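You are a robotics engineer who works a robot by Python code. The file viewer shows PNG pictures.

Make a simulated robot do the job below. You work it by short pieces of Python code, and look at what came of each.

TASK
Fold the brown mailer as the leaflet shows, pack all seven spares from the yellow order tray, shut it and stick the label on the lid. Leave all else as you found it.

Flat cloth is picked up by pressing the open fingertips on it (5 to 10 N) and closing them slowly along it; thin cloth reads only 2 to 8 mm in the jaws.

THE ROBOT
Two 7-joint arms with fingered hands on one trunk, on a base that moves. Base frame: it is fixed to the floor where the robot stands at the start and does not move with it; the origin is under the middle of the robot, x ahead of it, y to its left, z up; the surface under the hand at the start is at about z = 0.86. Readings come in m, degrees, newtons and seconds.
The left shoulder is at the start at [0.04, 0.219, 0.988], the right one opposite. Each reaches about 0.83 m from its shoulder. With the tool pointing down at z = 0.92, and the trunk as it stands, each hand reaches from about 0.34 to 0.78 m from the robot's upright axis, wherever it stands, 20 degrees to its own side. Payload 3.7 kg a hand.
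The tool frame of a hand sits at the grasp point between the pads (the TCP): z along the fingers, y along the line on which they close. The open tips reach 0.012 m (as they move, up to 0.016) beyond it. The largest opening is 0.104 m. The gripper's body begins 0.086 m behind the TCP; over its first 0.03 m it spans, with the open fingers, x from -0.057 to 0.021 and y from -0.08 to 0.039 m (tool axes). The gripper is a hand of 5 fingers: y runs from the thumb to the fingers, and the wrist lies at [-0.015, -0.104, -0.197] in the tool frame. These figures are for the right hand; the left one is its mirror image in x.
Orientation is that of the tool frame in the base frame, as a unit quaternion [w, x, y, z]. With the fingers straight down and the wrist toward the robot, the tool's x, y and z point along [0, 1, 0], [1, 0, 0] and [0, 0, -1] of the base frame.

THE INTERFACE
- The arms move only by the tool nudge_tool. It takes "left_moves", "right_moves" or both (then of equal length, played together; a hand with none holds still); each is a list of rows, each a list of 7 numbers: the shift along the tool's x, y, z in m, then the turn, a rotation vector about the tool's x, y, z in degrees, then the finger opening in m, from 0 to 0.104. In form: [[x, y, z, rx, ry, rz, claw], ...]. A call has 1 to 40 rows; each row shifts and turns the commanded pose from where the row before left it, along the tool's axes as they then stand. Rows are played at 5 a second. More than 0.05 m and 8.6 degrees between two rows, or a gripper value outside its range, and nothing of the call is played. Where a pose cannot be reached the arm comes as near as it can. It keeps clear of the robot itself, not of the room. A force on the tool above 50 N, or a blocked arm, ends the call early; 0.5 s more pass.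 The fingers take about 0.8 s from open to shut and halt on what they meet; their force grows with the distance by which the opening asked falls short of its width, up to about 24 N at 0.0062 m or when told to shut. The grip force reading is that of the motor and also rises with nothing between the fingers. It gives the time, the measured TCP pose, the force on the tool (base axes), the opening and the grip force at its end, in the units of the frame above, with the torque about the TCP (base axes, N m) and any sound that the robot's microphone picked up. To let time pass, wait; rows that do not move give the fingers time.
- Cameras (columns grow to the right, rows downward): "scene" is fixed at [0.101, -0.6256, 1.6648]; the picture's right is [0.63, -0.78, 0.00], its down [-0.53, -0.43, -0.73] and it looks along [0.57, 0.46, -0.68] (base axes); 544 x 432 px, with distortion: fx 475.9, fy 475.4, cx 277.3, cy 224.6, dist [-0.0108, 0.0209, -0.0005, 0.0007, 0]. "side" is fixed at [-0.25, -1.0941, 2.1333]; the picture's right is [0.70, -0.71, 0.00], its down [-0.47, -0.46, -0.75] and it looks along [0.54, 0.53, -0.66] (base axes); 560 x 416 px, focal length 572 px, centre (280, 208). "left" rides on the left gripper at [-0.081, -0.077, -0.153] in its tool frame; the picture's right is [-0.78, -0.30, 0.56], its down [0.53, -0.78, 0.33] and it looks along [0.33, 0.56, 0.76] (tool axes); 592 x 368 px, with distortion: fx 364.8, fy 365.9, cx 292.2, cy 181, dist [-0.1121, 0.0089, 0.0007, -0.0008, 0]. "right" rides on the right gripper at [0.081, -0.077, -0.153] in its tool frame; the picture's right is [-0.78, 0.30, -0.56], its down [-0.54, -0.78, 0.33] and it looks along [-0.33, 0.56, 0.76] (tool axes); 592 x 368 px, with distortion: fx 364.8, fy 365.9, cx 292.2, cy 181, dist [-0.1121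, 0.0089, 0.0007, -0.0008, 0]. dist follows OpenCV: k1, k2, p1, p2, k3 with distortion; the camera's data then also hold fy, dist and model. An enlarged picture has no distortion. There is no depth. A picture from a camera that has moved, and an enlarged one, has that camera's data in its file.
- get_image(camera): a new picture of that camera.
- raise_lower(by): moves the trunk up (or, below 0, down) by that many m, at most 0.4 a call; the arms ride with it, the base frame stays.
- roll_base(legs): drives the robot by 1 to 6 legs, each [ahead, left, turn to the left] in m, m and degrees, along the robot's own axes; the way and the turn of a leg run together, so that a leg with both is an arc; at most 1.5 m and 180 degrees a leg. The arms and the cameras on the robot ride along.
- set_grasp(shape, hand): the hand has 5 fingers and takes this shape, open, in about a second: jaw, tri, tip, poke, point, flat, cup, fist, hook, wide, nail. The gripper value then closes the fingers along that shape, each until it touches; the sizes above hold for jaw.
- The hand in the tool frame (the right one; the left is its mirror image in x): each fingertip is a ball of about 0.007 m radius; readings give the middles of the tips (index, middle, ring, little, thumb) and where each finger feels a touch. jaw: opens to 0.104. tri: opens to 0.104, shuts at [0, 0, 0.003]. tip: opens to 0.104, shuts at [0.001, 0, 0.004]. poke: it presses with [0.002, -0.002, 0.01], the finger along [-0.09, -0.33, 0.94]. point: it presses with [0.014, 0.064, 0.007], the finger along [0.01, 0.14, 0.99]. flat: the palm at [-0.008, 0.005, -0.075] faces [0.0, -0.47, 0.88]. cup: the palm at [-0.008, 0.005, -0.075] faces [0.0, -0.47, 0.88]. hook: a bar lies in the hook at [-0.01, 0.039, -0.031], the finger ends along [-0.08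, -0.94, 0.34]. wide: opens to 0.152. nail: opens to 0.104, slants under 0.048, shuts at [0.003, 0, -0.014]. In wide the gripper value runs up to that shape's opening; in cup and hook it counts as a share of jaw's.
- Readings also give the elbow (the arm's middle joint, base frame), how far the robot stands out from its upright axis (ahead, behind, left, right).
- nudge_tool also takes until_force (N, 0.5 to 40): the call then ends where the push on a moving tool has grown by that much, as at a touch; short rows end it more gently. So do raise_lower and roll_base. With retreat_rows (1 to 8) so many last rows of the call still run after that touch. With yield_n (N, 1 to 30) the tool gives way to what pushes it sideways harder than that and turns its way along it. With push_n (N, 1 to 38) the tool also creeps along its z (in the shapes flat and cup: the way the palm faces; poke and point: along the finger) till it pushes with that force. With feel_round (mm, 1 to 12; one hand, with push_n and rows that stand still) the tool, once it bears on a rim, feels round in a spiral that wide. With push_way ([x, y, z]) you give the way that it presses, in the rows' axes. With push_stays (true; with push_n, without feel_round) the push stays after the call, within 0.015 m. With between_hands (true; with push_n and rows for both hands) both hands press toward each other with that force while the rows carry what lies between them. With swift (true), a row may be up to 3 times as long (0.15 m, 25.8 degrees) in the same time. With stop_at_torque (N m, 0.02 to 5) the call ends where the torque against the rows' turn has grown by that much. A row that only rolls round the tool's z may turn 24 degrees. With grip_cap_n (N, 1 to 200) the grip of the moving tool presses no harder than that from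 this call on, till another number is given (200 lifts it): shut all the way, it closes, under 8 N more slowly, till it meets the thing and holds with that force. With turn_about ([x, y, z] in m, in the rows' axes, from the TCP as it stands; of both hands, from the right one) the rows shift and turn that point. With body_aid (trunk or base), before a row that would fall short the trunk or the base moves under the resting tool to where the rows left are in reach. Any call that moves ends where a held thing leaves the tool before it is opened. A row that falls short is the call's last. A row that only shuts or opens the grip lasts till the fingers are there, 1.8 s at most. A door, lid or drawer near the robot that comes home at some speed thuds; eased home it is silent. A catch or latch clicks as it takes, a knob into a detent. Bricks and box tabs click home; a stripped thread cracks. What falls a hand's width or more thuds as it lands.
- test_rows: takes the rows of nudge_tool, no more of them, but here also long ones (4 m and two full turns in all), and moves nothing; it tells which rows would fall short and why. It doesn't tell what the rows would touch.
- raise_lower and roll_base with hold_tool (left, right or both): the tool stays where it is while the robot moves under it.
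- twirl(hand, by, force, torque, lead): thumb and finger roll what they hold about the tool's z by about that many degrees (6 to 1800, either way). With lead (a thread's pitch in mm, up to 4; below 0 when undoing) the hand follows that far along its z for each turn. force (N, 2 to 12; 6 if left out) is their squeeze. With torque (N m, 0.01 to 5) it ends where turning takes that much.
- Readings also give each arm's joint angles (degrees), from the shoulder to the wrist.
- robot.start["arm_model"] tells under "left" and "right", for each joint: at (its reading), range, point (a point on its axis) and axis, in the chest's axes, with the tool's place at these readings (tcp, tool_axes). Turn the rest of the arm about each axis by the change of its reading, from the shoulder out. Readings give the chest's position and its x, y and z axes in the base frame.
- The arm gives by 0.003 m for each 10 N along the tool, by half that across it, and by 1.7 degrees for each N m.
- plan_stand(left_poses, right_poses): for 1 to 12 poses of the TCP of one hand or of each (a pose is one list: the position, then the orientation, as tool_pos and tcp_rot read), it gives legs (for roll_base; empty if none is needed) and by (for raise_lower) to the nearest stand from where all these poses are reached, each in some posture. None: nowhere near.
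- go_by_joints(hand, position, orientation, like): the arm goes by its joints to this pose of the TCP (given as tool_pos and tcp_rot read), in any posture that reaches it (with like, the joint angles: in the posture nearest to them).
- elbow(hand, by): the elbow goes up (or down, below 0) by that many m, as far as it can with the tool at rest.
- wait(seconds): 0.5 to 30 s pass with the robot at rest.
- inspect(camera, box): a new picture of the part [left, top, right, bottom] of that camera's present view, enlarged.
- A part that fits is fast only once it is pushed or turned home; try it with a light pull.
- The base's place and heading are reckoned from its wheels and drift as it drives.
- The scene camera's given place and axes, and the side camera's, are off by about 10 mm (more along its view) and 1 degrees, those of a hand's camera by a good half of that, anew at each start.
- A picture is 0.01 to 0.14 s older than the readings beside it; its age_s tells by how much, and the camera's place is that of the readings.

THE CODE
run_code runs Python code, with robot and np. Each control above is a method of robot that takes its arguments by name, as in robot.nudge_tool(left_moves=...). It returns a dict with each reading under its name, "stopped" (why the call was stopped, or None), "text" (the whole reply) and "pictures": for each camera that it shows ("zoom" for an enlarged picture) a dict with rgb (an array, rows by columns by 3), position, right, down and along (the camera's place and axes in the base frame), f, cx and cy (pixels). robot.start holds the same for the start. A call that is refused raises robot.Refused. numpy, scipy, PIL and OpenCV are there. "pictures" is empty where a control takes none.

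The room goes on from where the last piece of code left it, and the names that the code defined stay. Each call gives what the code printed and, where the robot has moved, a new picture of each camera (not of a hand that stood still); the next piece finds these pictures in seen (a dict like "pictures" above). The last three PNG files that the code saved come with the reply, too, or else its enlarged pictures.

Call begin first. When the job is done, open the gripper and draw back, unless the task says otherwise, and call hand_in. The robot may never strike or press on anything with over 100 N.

Request:
begin()

```text
The code runs in /workdir/runs/start0.
clock: 0.0
left_tool_pos: [0.4207, -0.0636, 1.0156]
left_tcp_rot: [-0.001, 0.707, 0.707, 0.001]
left_contact_force: [-0.2, 1.1, 0.7]
left_moment: [-0.01, 0.01, 0.02]
left_opening: 0.1037
left_finger_force: 0.1
left_shape: jaw
left_fingertips: [[-0.0065, 0.0586, 0.0025], [0.0109, 0.0583, 0.0035], [0.0284, 0.0599, 0.0], [0.0433, 0.0576, -0.0188], [-0.0002, -0.0597, 0.0027]]
left_joint angles: [106.1, 2.8, -63.6, 94.5, 68.9, -115.2, 82.0]
left_elbow: [0.3417, 0.2175, 1.0868]
right_tool_pos: [0.323, -0.4929, 1.0644]
right_tcp_rot: [0.0, 0.708, 0.707, 0.001]
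right_contact_force: [0.9, 0.4, 0.3]
right_moment: [0.0, -0.03, -0.01]
right_opening: 0.1035
right_finger_force: 0.0
right_shape: jaw
right_fingertips: [[0.0057, 0.0578, 0.0027], [-0.0112, 0.0592, 0.0038], [-0.0274, 0.0591, -0.0001], [-0.0428, 0.0574, -0.0185], [0.0005, -0.0592, 0.0023]]
right_joint angles: [39.6, 110.3, -1.3, 96.7, 110.3, -89.1, 5.8]
right_elbow: [-0.014, -0.5172, 1.0852]
trunk travel left (down, up): [-0.225, 0.246]
robot x, y, heading: [0.0013, -0.0022, 0.1]
stands out: [0.497, 0.428, 0.282, 0.583]
chest position: [0.0005, -0.0016, 0.9887]
chest axes: [[1.0, 0.0, -0.0003], [0.0, 1.0, 0.0024], [0.0003, -0.0024, 1.0]]
at 0 s; pictures: scene, right, left, side
```

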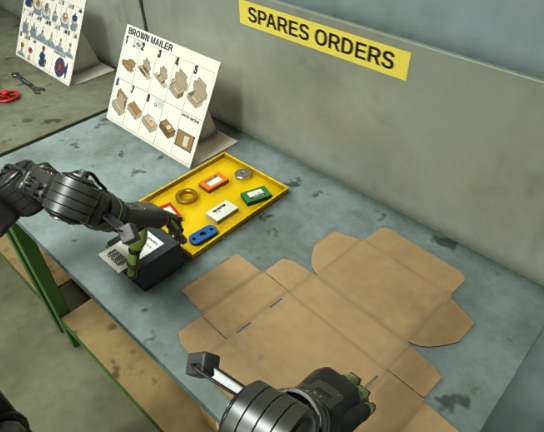

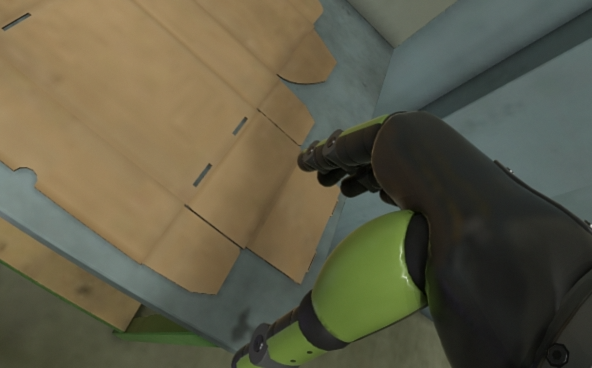

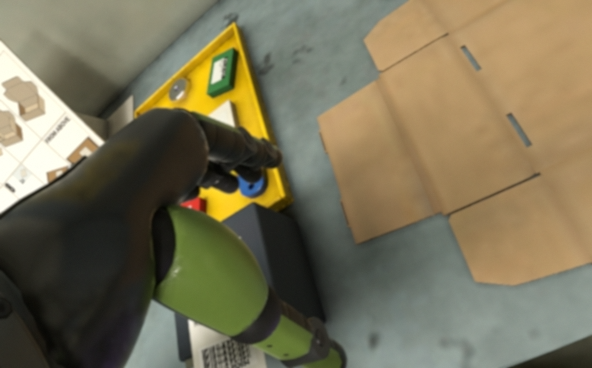

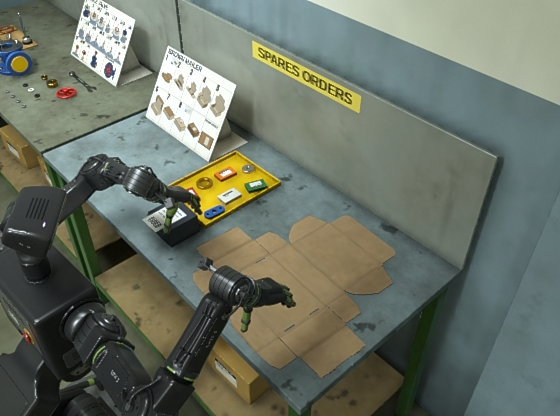

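```python
from PIL import Image
print(robot.start.keys())
r=robot.inspect(camera="scene", box=[100,15,230,175])
print(r['text'])
Image.fromarray(r['pictures']['zoom']['rgb']).save('a.png')
r=robot.inspect(camera="side", box=[140,40,245,165])
Image.fromarray(r['pictures']['zoom']['rgb']).save('b.png')
r=robot.inspect(camera="scene", box=[90,140,300,300])
Image.fromarray(r['pictures']['zoom']['rgb']).save('c.png')
print(robot.start['arm_model'])
```

```text
dict_keys(['stopped', 'text', 'clock', 'left_tool_pos', 'left_tcp_rot', 'left_contact_force', 'left_moment', 'left_opening', 'left_finger_force', 'left_shape', 'left_fingertips', 'left_joint angles', 'left_elbow', 'right_tool_pos', 'right_tcp_rot', 'right_contact_force', 'right_moment', 'right_opening', 'right_finger_force', 'right_shape', 'right_fingertips', 'right_joint angles', 'right_elbow', 'trunk travel left (down, up)', 'robot x, y, heading', 'stands out', 'chest position', 'chest axes', 'pictures', 'arm_model'])
2.71 times; it has an f, cx and cy of its own
{'left': {'at': [106.07, 2.78, -63.58, 94.45, 68.93, -115.19, 81.99], 'range': [[-66.0, 170.0], [-23.0, 147.0], [-147.0, 147.0], [2.0, 144.0], [-164.0, 164.0], [-115.0, 115.0], [-172.0, 172.0]], 'point': [[0.0398, 0.153, 0.0002], [0.0398, 0.2216, 0.0001], [0.1311, 0.2262, 0.0264], [0.3426, 0.2193, 0.0966], [0.347, 0.135, 0.1421], [0.316, -0.0431, 0.2255], [0.3491, -0.0432, 0.1816]], 'axis': [[0.0, -1.0, 0.0024], [-0.277, 0.0023, 0.9609], [-0.9597, -0.0491, -0.2765], [0.2688, -0.4464, -0.8535], [0.1558, 0.8946, -0.4189], [-0.7903, -0.1415, -0.5961], [-0.6025, 0.0029, 0.7981]], 'slides': [False, False, False, False, False, False, False], 'tcp': [0.4206, -0.0588, 0.0284], 'tool_axes': [[0.0, 1.0, -0.0036], [1.0, 0.0, 0.0008], [0.0008, -0.0036, -1.0]]}, 'right':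 {'at': [39.63, 110.32, -1.27, 96.67, 110.28, -89.13, 5.75], 'range': [[-66.0, 170.0], [-23.0, 147.0], [-147.0, 147.0], [2.0, 144.0], [-164.0, 164.0], [-115.0, 115.0], [-172.0, 172.0]], 'point': [[0.0398, -0.1482, 0.001], [0.0398, -0.2167, 0.0011], [0.0187, -0.3059, 0.0268], [-0.0149, -0.5141, 0.0991], [0.0579, -0.5231, 0.1608], [0.2178, -0.5026, 0.2776], [0.2509, -0.5028, 0.2337]], 'axis': [[0.0, -1.0, 0.0024], [-0.77, -0.0016, -0.638], [-0.2215, -0.9371, 0.2696], [-0.5812, 0.3489, 0.7352], [0.8035, 0.1028, 0.5864], [0.0804, -0.9947, 0.0642], [0.602, -0.0028, -0.7985]], 'slides': [False, False, False, False, False, False, False], 'tcp': [0.3223, -0.4884, 0.0803], 'tool_axes': [[-0.0004, 1.0, -0.0039], [1.0, 0.0004, 0.0002], [0.0002, -0.0039, -1.0]]}}
at 0 s; pictures: a.png, b.png, c.png
```

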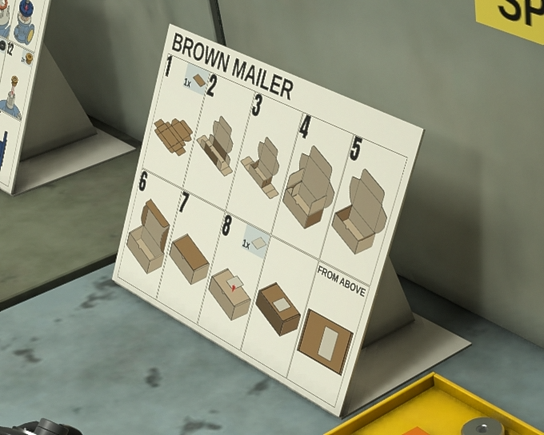

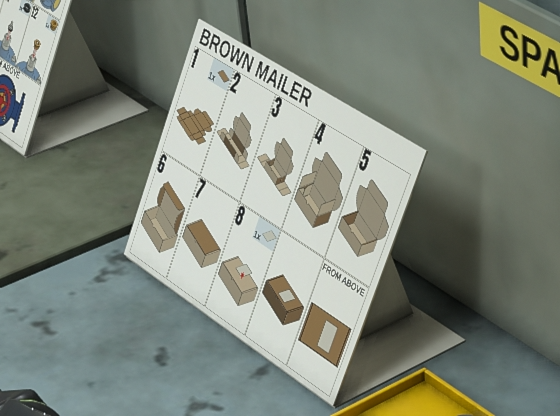

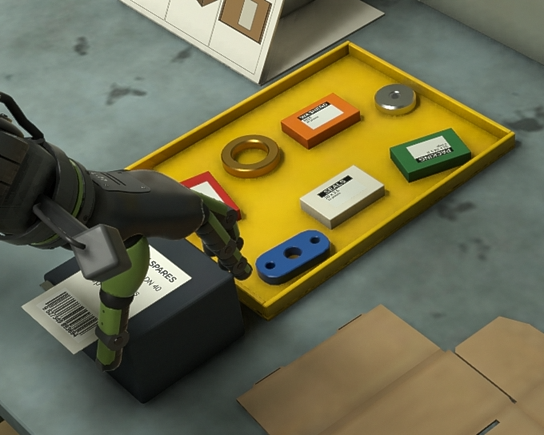

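```python
def zoom(cam, box, name=None, scale=1):
    r=robot.inspect(camera=cam, box=list(box))
    p=r['pictures']['zoom']
    im=Image.fromarray(p['rgb'])
    if scale!=1: im=im.resize((int(im.width*scale),int(im.height*scale)),Image.LANCZOS)
    if name: im.save(name)
    return p
zoom('scene',[118,35,174,95],'a.png',2)
zoom('scene',[160,50,220,115],'b.png',2)
zoom('scene',[105,80,170,145],'c.png',2)
```

```text
at 0 s; pictures: a.png, b.png, c.png
```

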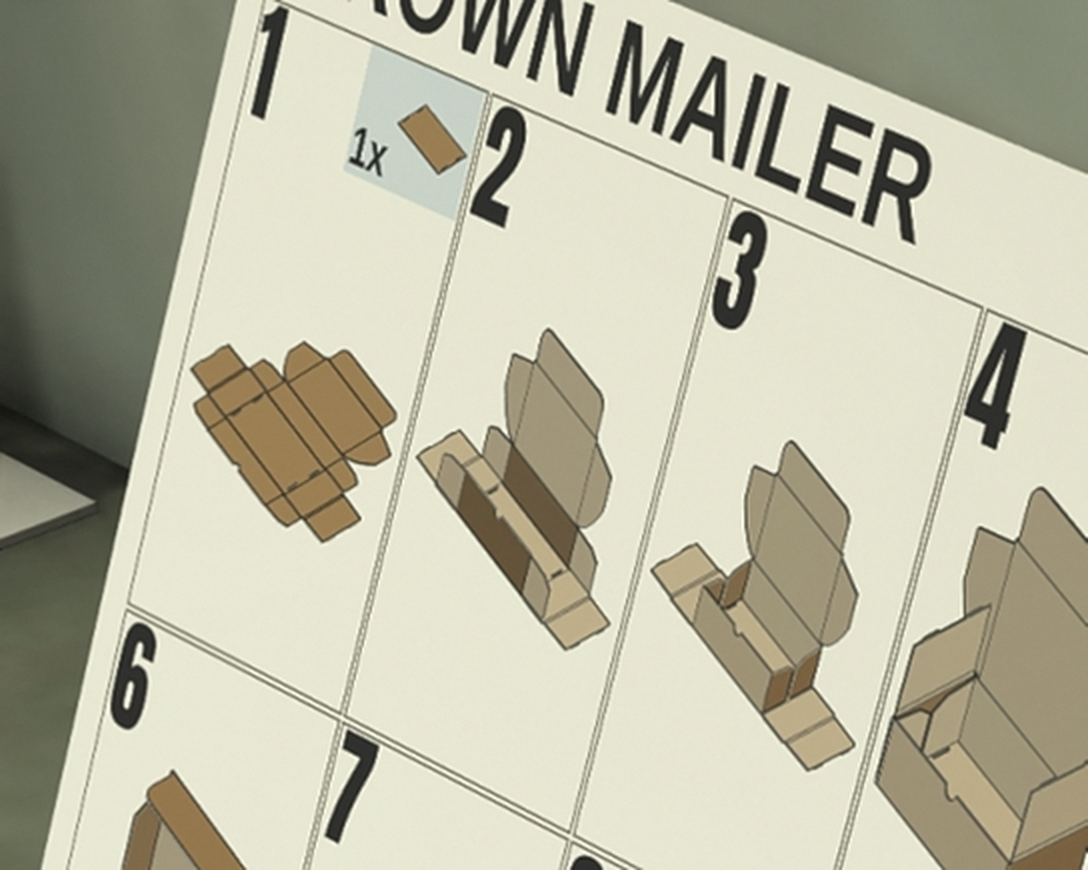

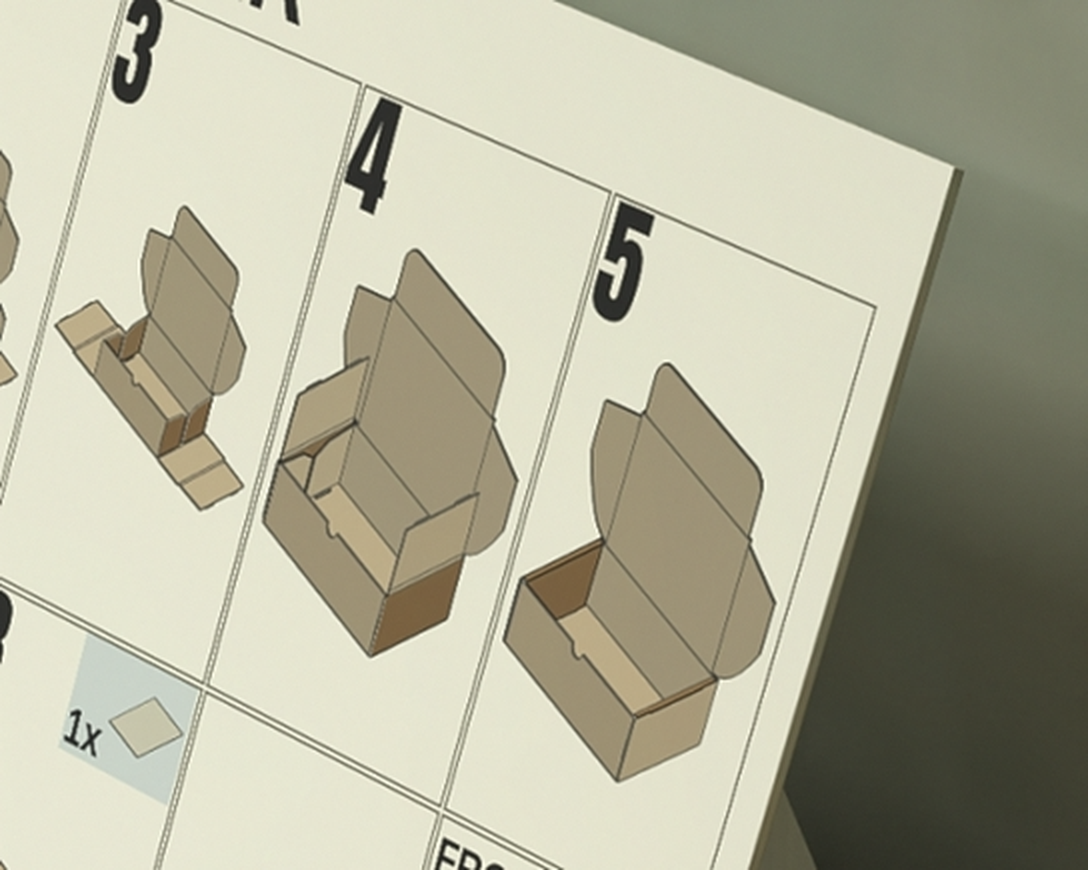

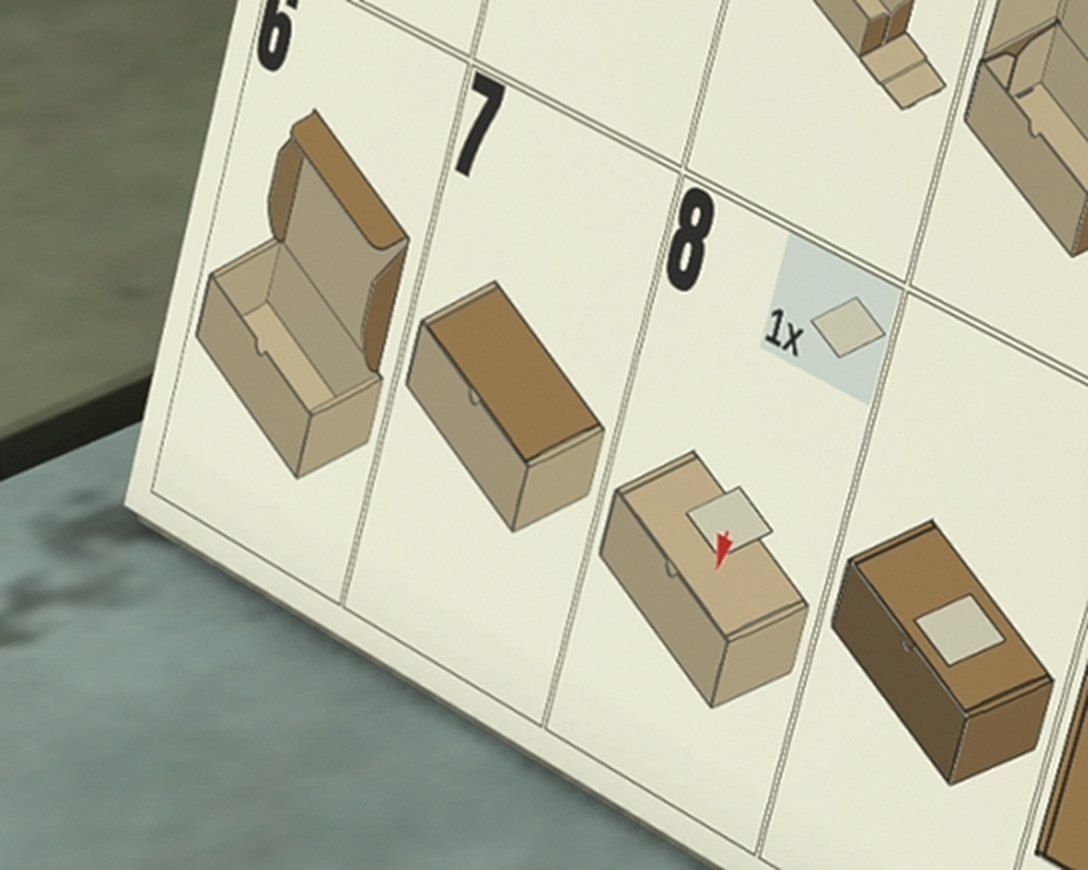

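```python
zoom('scene',[150,105,210,170],'a.png',2)
zoom('scene',[170,210,490,432],'b.png',2)
zoom('side',[180,200,410,390],'c.png',2)
```

```text
at 0 s; pictures: a.png, b.png, c.png
```

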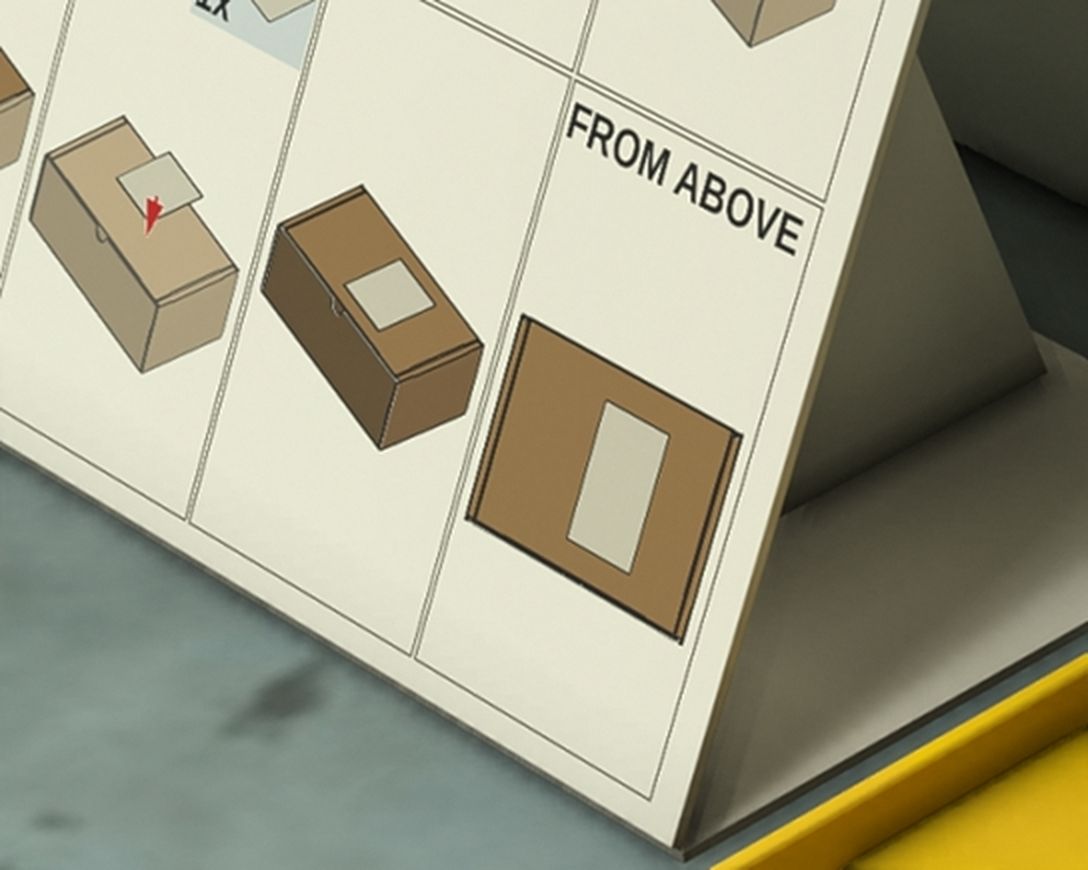

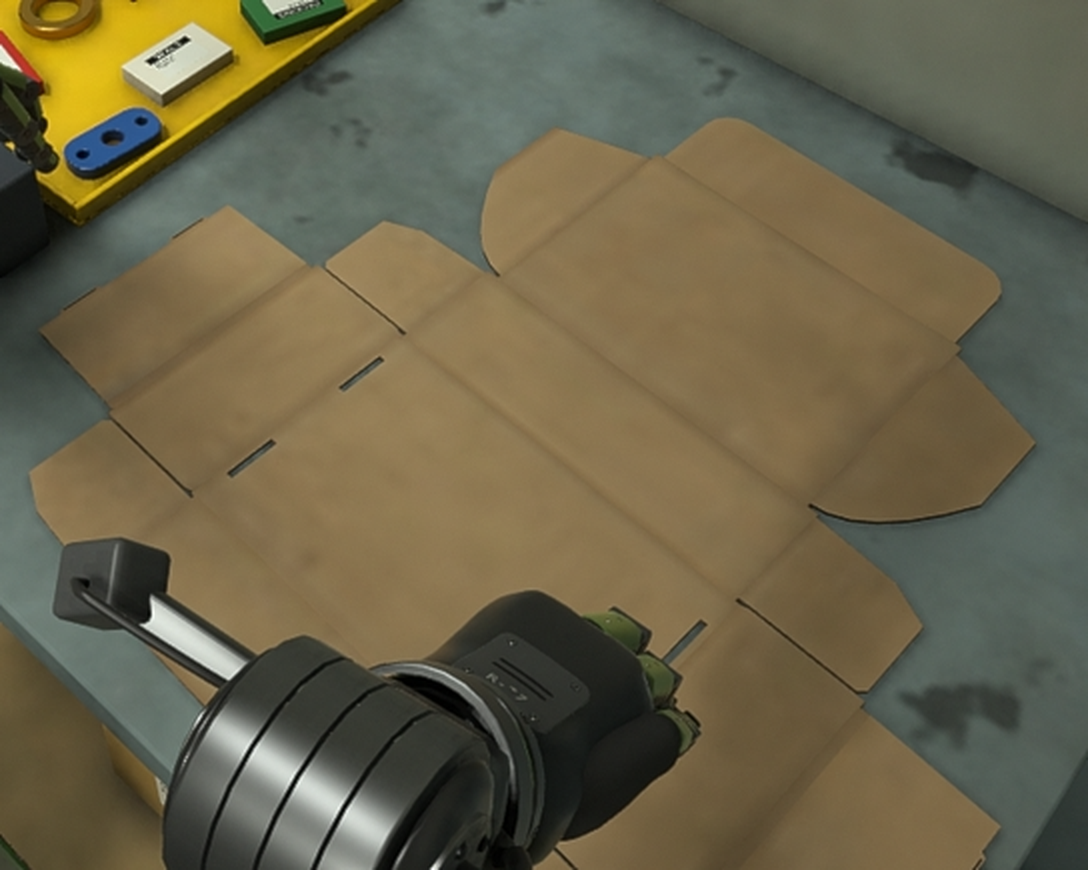

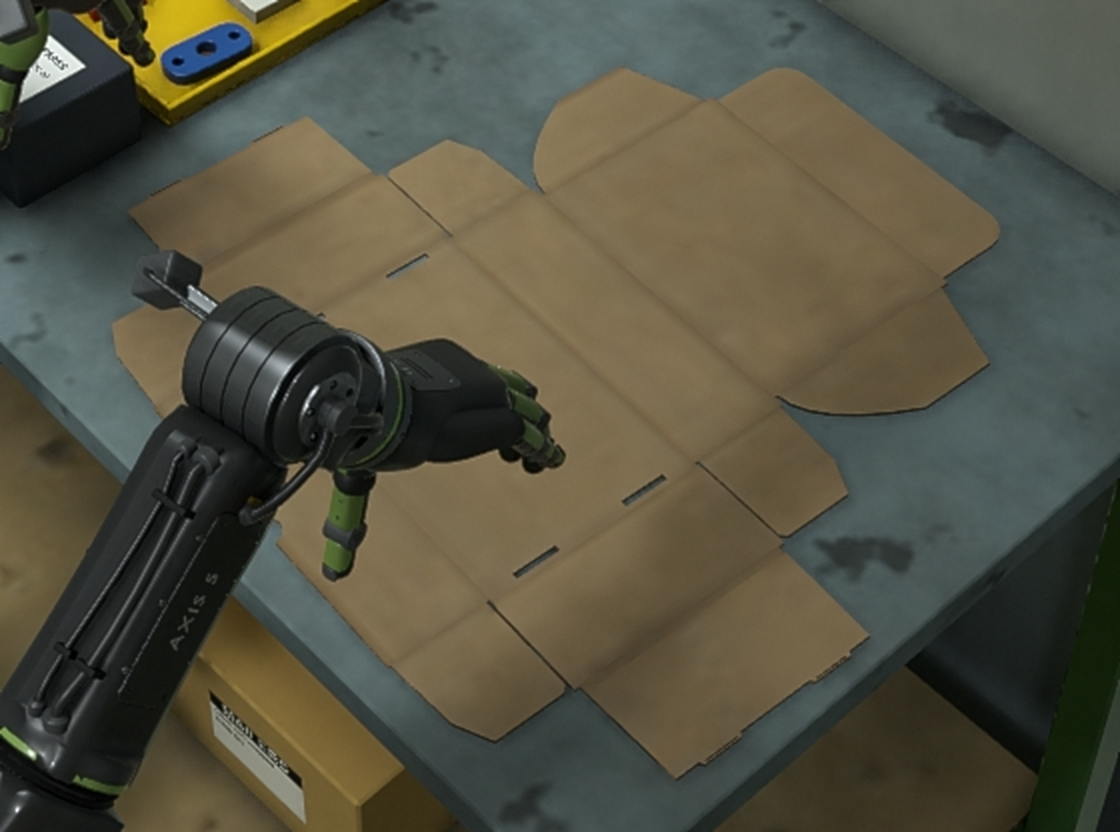

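```python
import cv2, time
from scipy.spatial.transform import Rotation as Rot
from PIL import ImageDraw
np.set_printoptions(precision=4, suppress=True, linewidth=150)
for k,p in robot.start['pictures'].items():
    print(k,{a:(b if a!='rgb' else b.shape) for a,b in p.items()})
def camR(p): 
    R=np.array([p['right'],p['down'],p['along']],float)
    return R
def proj(p,X):
    X=np.asarray(X,float); sh=X.shape[:-1]
    Y=(X.reshape(-1,3)-np.array(p['position']))@camR(p).T
    x=Y[:,0]/Y[:,2]; y=Y[:,1]/Y[:,2]
    d=p.get('dist')
    if d is not None:
        k1,k2,p1,p2,k3=d; r2=x*x+y*y
        r2c=np.minimum(r2,2.0)
        f=1+k1*r2c+k2*r2c**2+k3*r2c**3
        x,y=x*f+2*p1*x*y+p2*(r2+2*x*x), y*f+p1*(r2+2*y*y)+2*p2*x*y
    u=np.stack([p['f']*x+p['cx'],p.get('fy',p['f'])*y+p['cy']],-1)
    u[Y[:,2]<=0]=-1e4
    return u.reshape(*sh,2)
def ray(p,uv):
    K=np.array([[p['f'],0,p['cx']],[0,p.get('fy',p['f']),p['cy']],[0,0,1.]])
    d=np.array(p.get('dist') or [0,0,0,0,0],float)
    n=cv2.undistortPoints(np.array(uv,float).reshape(1,1,2),K,d).ravel()
    v=camR(p).T@np.array([n[0],n[1],1]); return v/np.linalg.norm(v)
def back(p,uv,z=0.86):
    v=ray(p,uv); o=np.array(p['position']); return o+v*(z-o[2])/v[2]
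def ortho(p,z=0.86,xr=(0.2,0.9),yr=(-0.75,0.05),res=0.00075,grid=0.05,name=None):
    xs=np.arange(xr[1],xr[0],-res); ys=np.arange(yr[1],yr[0],-res)
    X,Y=np.meshgrid(xs,ys,indexing='ij')
    uv=proj(p,np.stack([X,Y,np.full_like(X,z)],-1)).astype(np.float32)
    im=cv2.remap(np.ascontiguousarray(p['rgb']),uv[...,0],uv[...,1],cv2.INTER_CUBIC)
    im=Image.fromarray(im); d=ImageDraw.Draw(im,'RGBA')
    if grid:
        for x in np.arange(np.ceil(xr[0]/grid)*grid,xr[1],grid):
            r=(xr[1]-x)/res; d.line([(0,r),(im.width,r)],fill=(0,255,255,70)); d.text((2,r),'%.2f'%x,fill=(255,255,0,255))
        for y in np.arange(np.ceil(yr[0]/grid)*grid,yr[1],grid):
            c=(yr[1]-y)/res; d.line([(c,0),(c,im.height)],fill=(0,255,255,70)); d.text((c+2,2),'%.2f'%y,fill=(255,255,0,255))
    if name: im.save(name)
    return im
ortho(zoom('scene',[170,210,490,432]),name='a.png')
ortho(zoom('side',[180,200,410,390]),name='b.png')
ortho(robot.start['pictures']['right'],name='c.png')
```

```text
scene {'position': array([ 0.101 , -0.6256,  1.6648]), 'right': array([ 0.6266, -0.7794,  0.    ]), 'down': array([-0.5331, -0.4285, -0.7295]), 'along': array([ 0.5686,  0.4571, -0.6839]), 'f': 475.9, 'cx': 277.3, 'cy': 224.6, 'fy': 475.4, 'dist': array([-0.0108,  0.0209, -0.0005,  0.0007,  0.    ]), 'model': 'radial', 'age_s': 0.112, 'rgb': (432, 544, 3)}
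right {'position': array([ 0.2456, -0.4135,  1.2182]), 'right': array([ 0.2966, -0.7756,  0.5573]), 'down': array([-0.7773, -0.5351, -0.331 ]), 'along': array([ 0.5548, -0.3351, -0.7615]), 'f': 364.8, 'cx': 292.2, 'cy': 181.0, 'fy': 365.9, 'dist': array([-0.1121,  0.0089,  0.0007, -0.0008,  0.    ]), 'model': 'radial', 'age_s': 0.048, 'rgb': (368, 592, 3)}
left {'position': array([ 0.3438, -0.1452,  1.1675]), 'right': array([-0.2952, -0.7759, -0.5575]), 'down': array([-0.7778,  0.5341, -0.3315]), 'along': array([ 0.5549,  0.3357, -0.7611]), 'f': 364.8, 'cx': 292.2, 'cy': 181.0, 'fy': 365.9, 'dist': array([-0.1121,  0.0089,  0.0007, -0.0008,  0.    ]), 'model': 'radial', 'age_s': 0.036, 'rgb': (368, 592, 3)}
side {'position': array([-0.25  , -1.0941,  2.1333]), 'right': array([ 0.7031, -0.7111,  0.    ]), 'down': array([-0.4682, -0.4629, -0.7526]), 'along': array([ 0.5352,  0.5291, -0.6584]), 'f': 571.5, 'cx': 280.0, 'cy': 208.0, 'age_s': 0.085, 'rgb': (416, 560, 3)}
at 0 s; pictures: a.png, b.png, c.png
```

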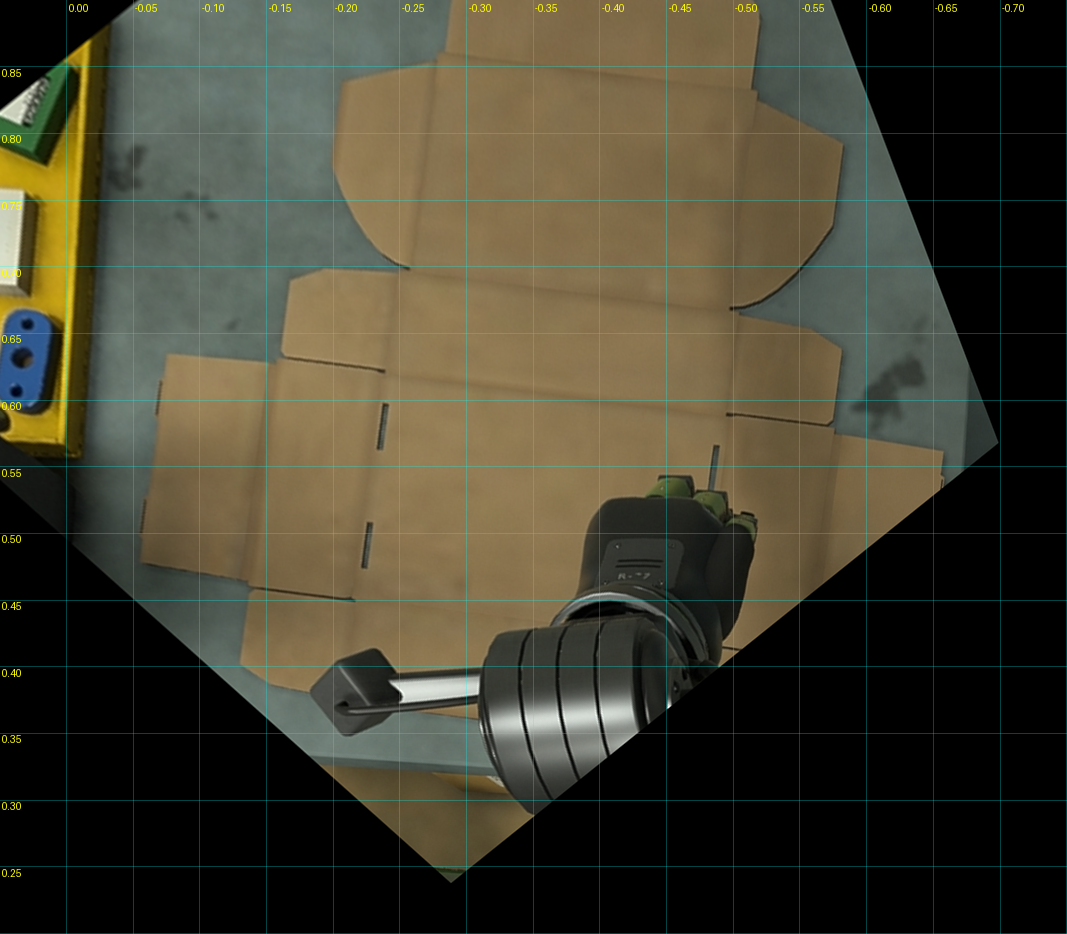

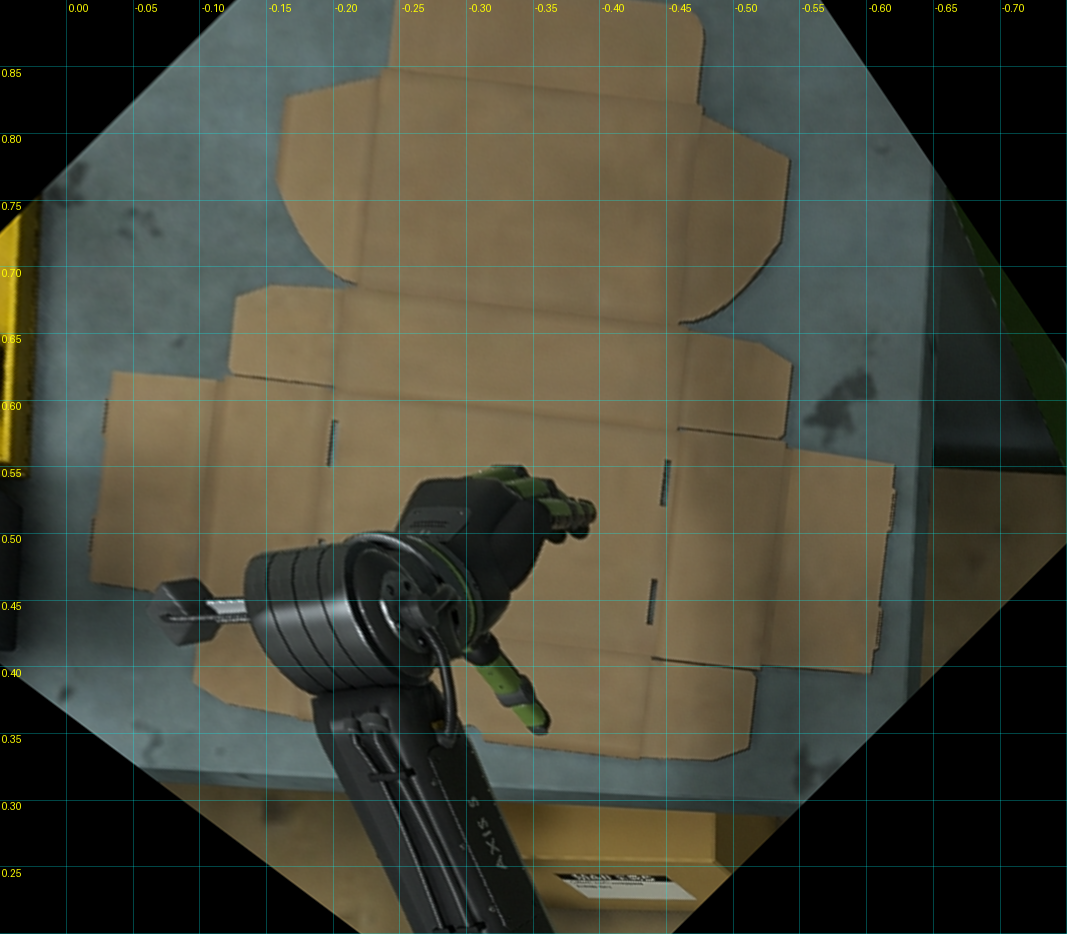

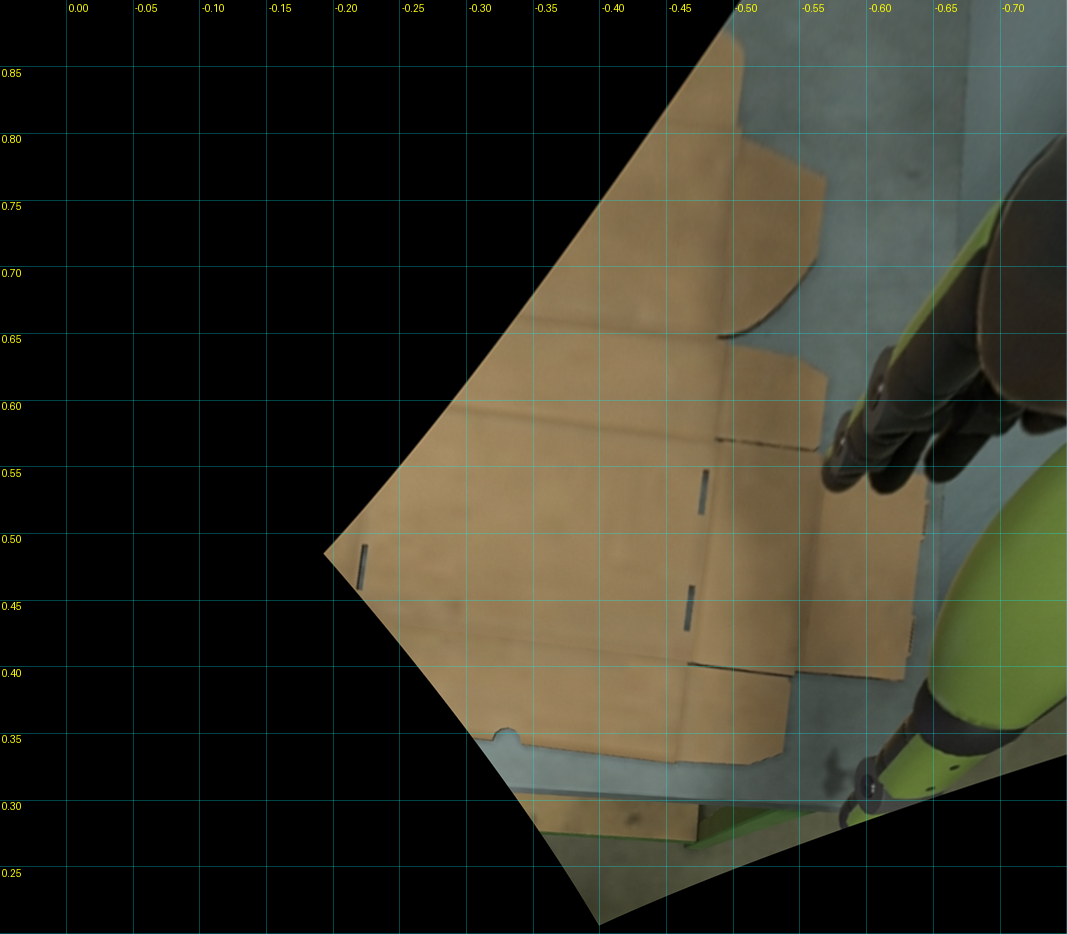

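```python
zoom('left',[300,60,520,300],'a.png',2)
zoom('right',[140,30,360,310],'b.png',2)
zoom('side',[0,150,330,416],'c.png',2)
```

```text
at 0 s; pictures: a.png, b.png, c.png
```

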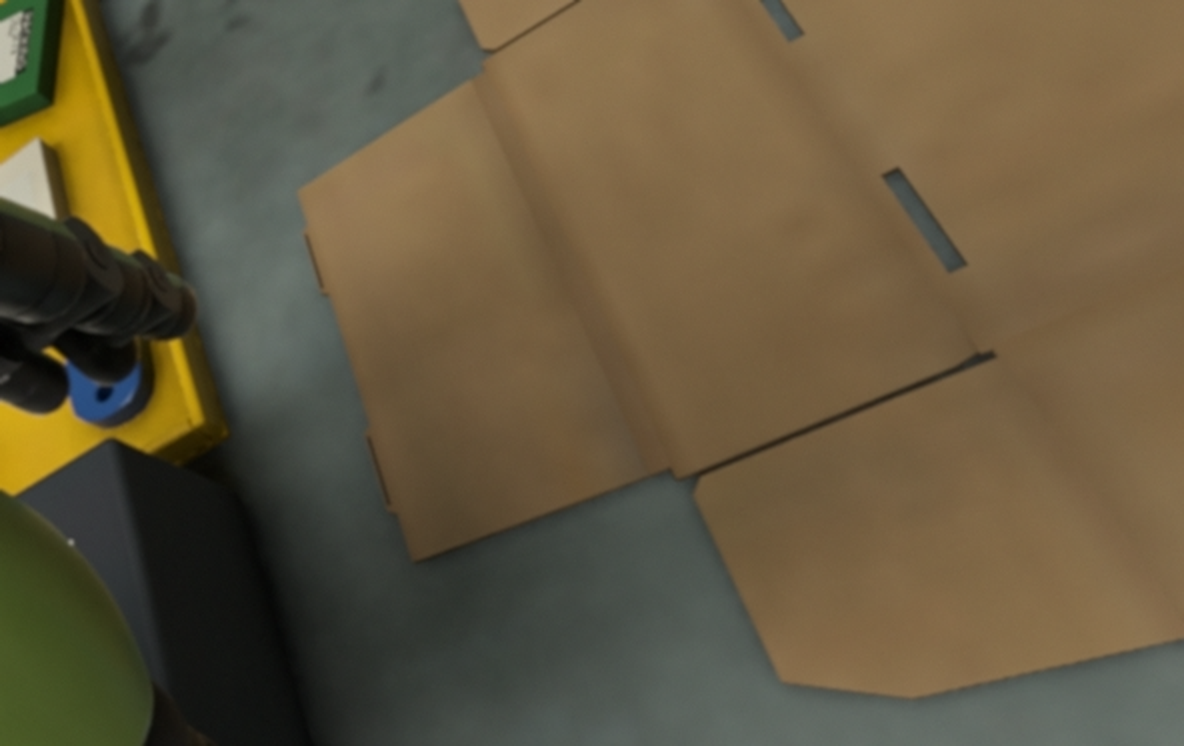

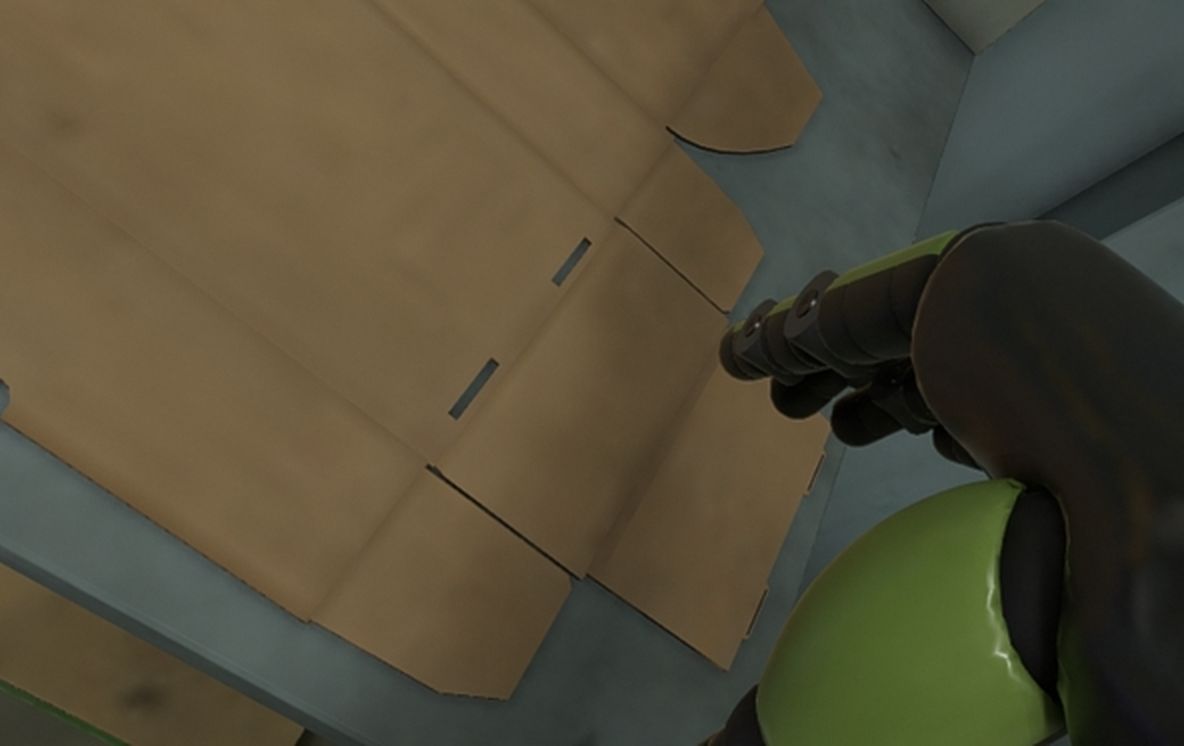

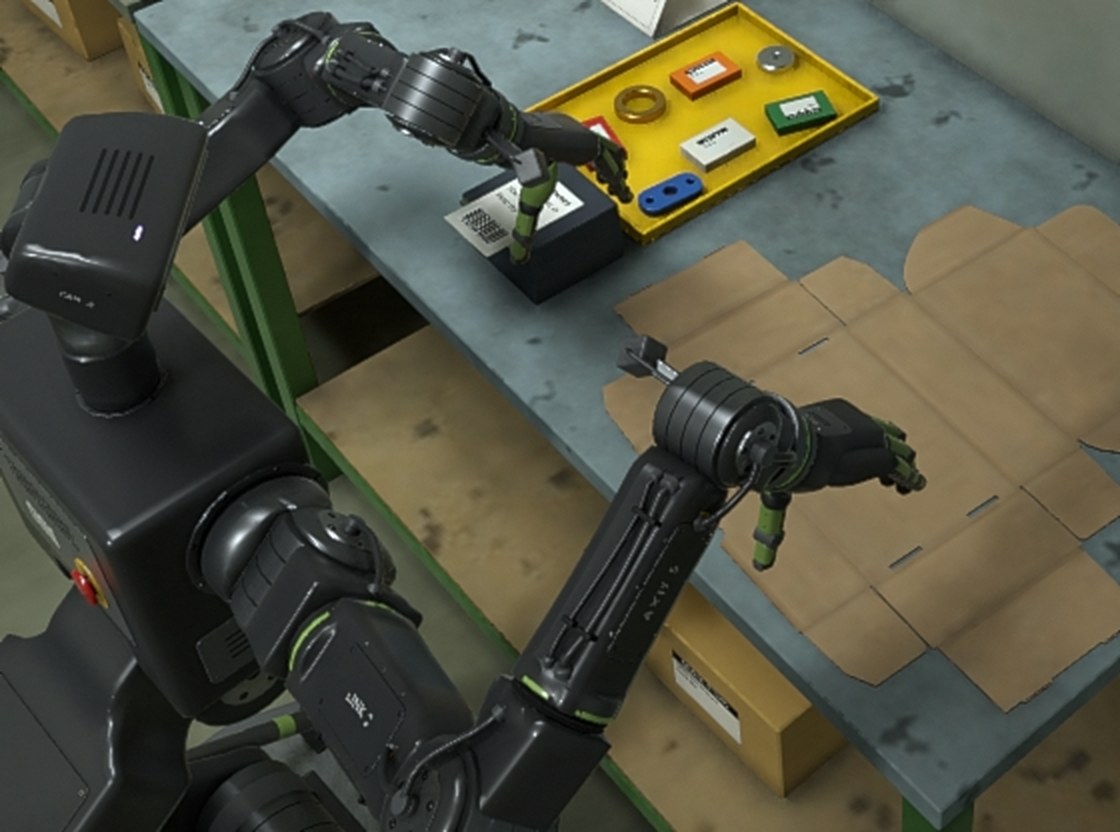

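```python
def q2R(q): return Rot.from_quat([q[1],q[2],q[3],q[0]]).as_matrix()
def R2q(R):
    q=Rot.from_matrix(R).as_quat(); return [float(q[3]),float(q[0]),float(q[1]),float(q[2])]
S={}
def upd(r):
    for k,v in r.items():
        if k not in('pictures',): S[k]=v
    return r
upd(robot.start)
def pose(h): return np.array(S[h+'_tool_pos'],float), q2R(S[h+'_tcp_rot'])
R0=np.array([[0,1,0],[1,0,0],[0,0,-1.]])
def Rz(a): return Rot.from_euler('z',a,degrees=True).as_matrix()
def Ry(a): return Rot.from_euler('y',a,degrees=True).as_matrix()
def Rx(a): return Rot.from_euler('x',a,degrees=True).as_matrix()
r=upd(robot.raise_lower(by=0.15)); print(r['text'])
r=upd(robot.roll_base(legs=[[0,-0.32,0]])); print(r['text'])
```

```text
clock: 2.4
left_tool_pos: [0.4224, -0.064, 1.1638]
left_tcp_rot: [-0.001, 0.707, 0.707, 0.001]
left_contact_force: [0.1, 0.0, -0.6]
left_moment: [0.0, -0.01, -0.02]
left_opening: 0.1037
left_finger_force: 0.0
left_shape: jaw
left_fingertips: [[-0.0065, 0.0586, 0.0025], [0.0109, 0.0583, 0.0035], [0.0284, 0.0599, 0.0], [0.0433, 0.0576, -0.0188], [-0.0002, -0.0597, 0.0027]]
left_joint angles: [105.9, 2.8, -63.6, 94.6, 68.8, -115.3, 82.0]
left_elbow: [0.3454, 0.2179, 1.2327]
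right_tool_pos: [0.3228, -0.4938, 1.2136]
right_tcp_rot: [-0.001, 0.708, 0.707, 0.0]
right_contact_force: [0.7, 0.0, 0.1]
right_moment: [-0.02, -0.01, -0.01]
right_opening: 0.1035
right_finger_force: 0.0
right_shape: jaw
right_fingertips: [[0.0057, 0.0578, 0.0027], [-0.0112, 0.0592, 0.0038], [-0.0274, 0.0591, -0.0001], [-0.0428, 0.0574, -0.0185], [0.0005, -0.0592, 0.0023]]
right_joint angles: [40.1, 110.1, -1.6, 96.9, 110.2, -89.2, 5.9]
right_elbow: [-0.0191, -0.5175, 1.2339]
trunk travel left (down, up): [-0.375, 0.096]
robot x, y, heading: [0.0013, -0.0022, 0.1]
stands out: [0.498, 0.359, 0.281, 0.584]
chest position: [0.0005, -0.0035, 1.1375]
chest axes: [[1.0, 0.0, -0.0011], [0.0, 1.0, 0.0026], [0.0011, -0.0026, 1.0]]
clock: 5.5
left_tool_pos: [0.4203, -0.3873, 1.1661]
left_tcp_rot: [-0.002, 0.707, 0.707, 0.001]
left_contact_force: [0.6, -0.2, -0.4]
left_moment: [0.01, 0.01, -0.01]
left_opening: 0.1037
left_finger_force: 0.1
left_shape: jaw
left_fingertips: [[-0.0065, 0.0586, 0.0025], [0.0109, 0.0583, 0.0035], [0.0284, 0.0599, 0.0], [0.0433, 0.0576, -0.0188], [-0.0002, -0.0597, 0.0027]]
left_joint angles: [106.0, 2.8, -63.5, 94.6, 68.9, -115.3, 82.0]
left_elbow: [0.3402, -0.106, 1.2356]
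right_tool_pos: [0.3214, -0.8172, 1.2153]
right_tcp_rot: [-0.001, 0.708, 0.707, 0.0]
right_contact_force: [0.1, -0.2, 0.8]
right_moment: [-0.03, 0.0, 0.0]
right_opening: 0.1035
right_finger_force: 0.1
right_shape: jaw
right_fingertips: [[0.0057, 0.0578, 0.0027], [-0.0112, 0.0592, 0.0038], [-0.0274, 0.0591, -0.0001], [-0.0428, 0.0574, -0.0185], [0.0005, -0.0592, 0.0023]]
right_joint angles: [39.9, 110.2, -1.5, 96.8, 110.2, -89.2, 5.9]
right_elbow: [-0.0165, -0.8401, 1.2356]
trunk travel left (down, up): [-0.376, 0.096]
robot x, y, heading: [-0.0024, -0.3202, -0.2]
stands out: [0.498, 0.36, 0.281, 0.584]
chest position: [-0.0001, -0.325, 1.1386]
chest axes: [[1.0, -0.0009, -0.0008], [0.0009, 1.0, 0.0027], [0.0008, -0.0027, 1.0]]
at 5 s; pictures: scene, right, left, side
```

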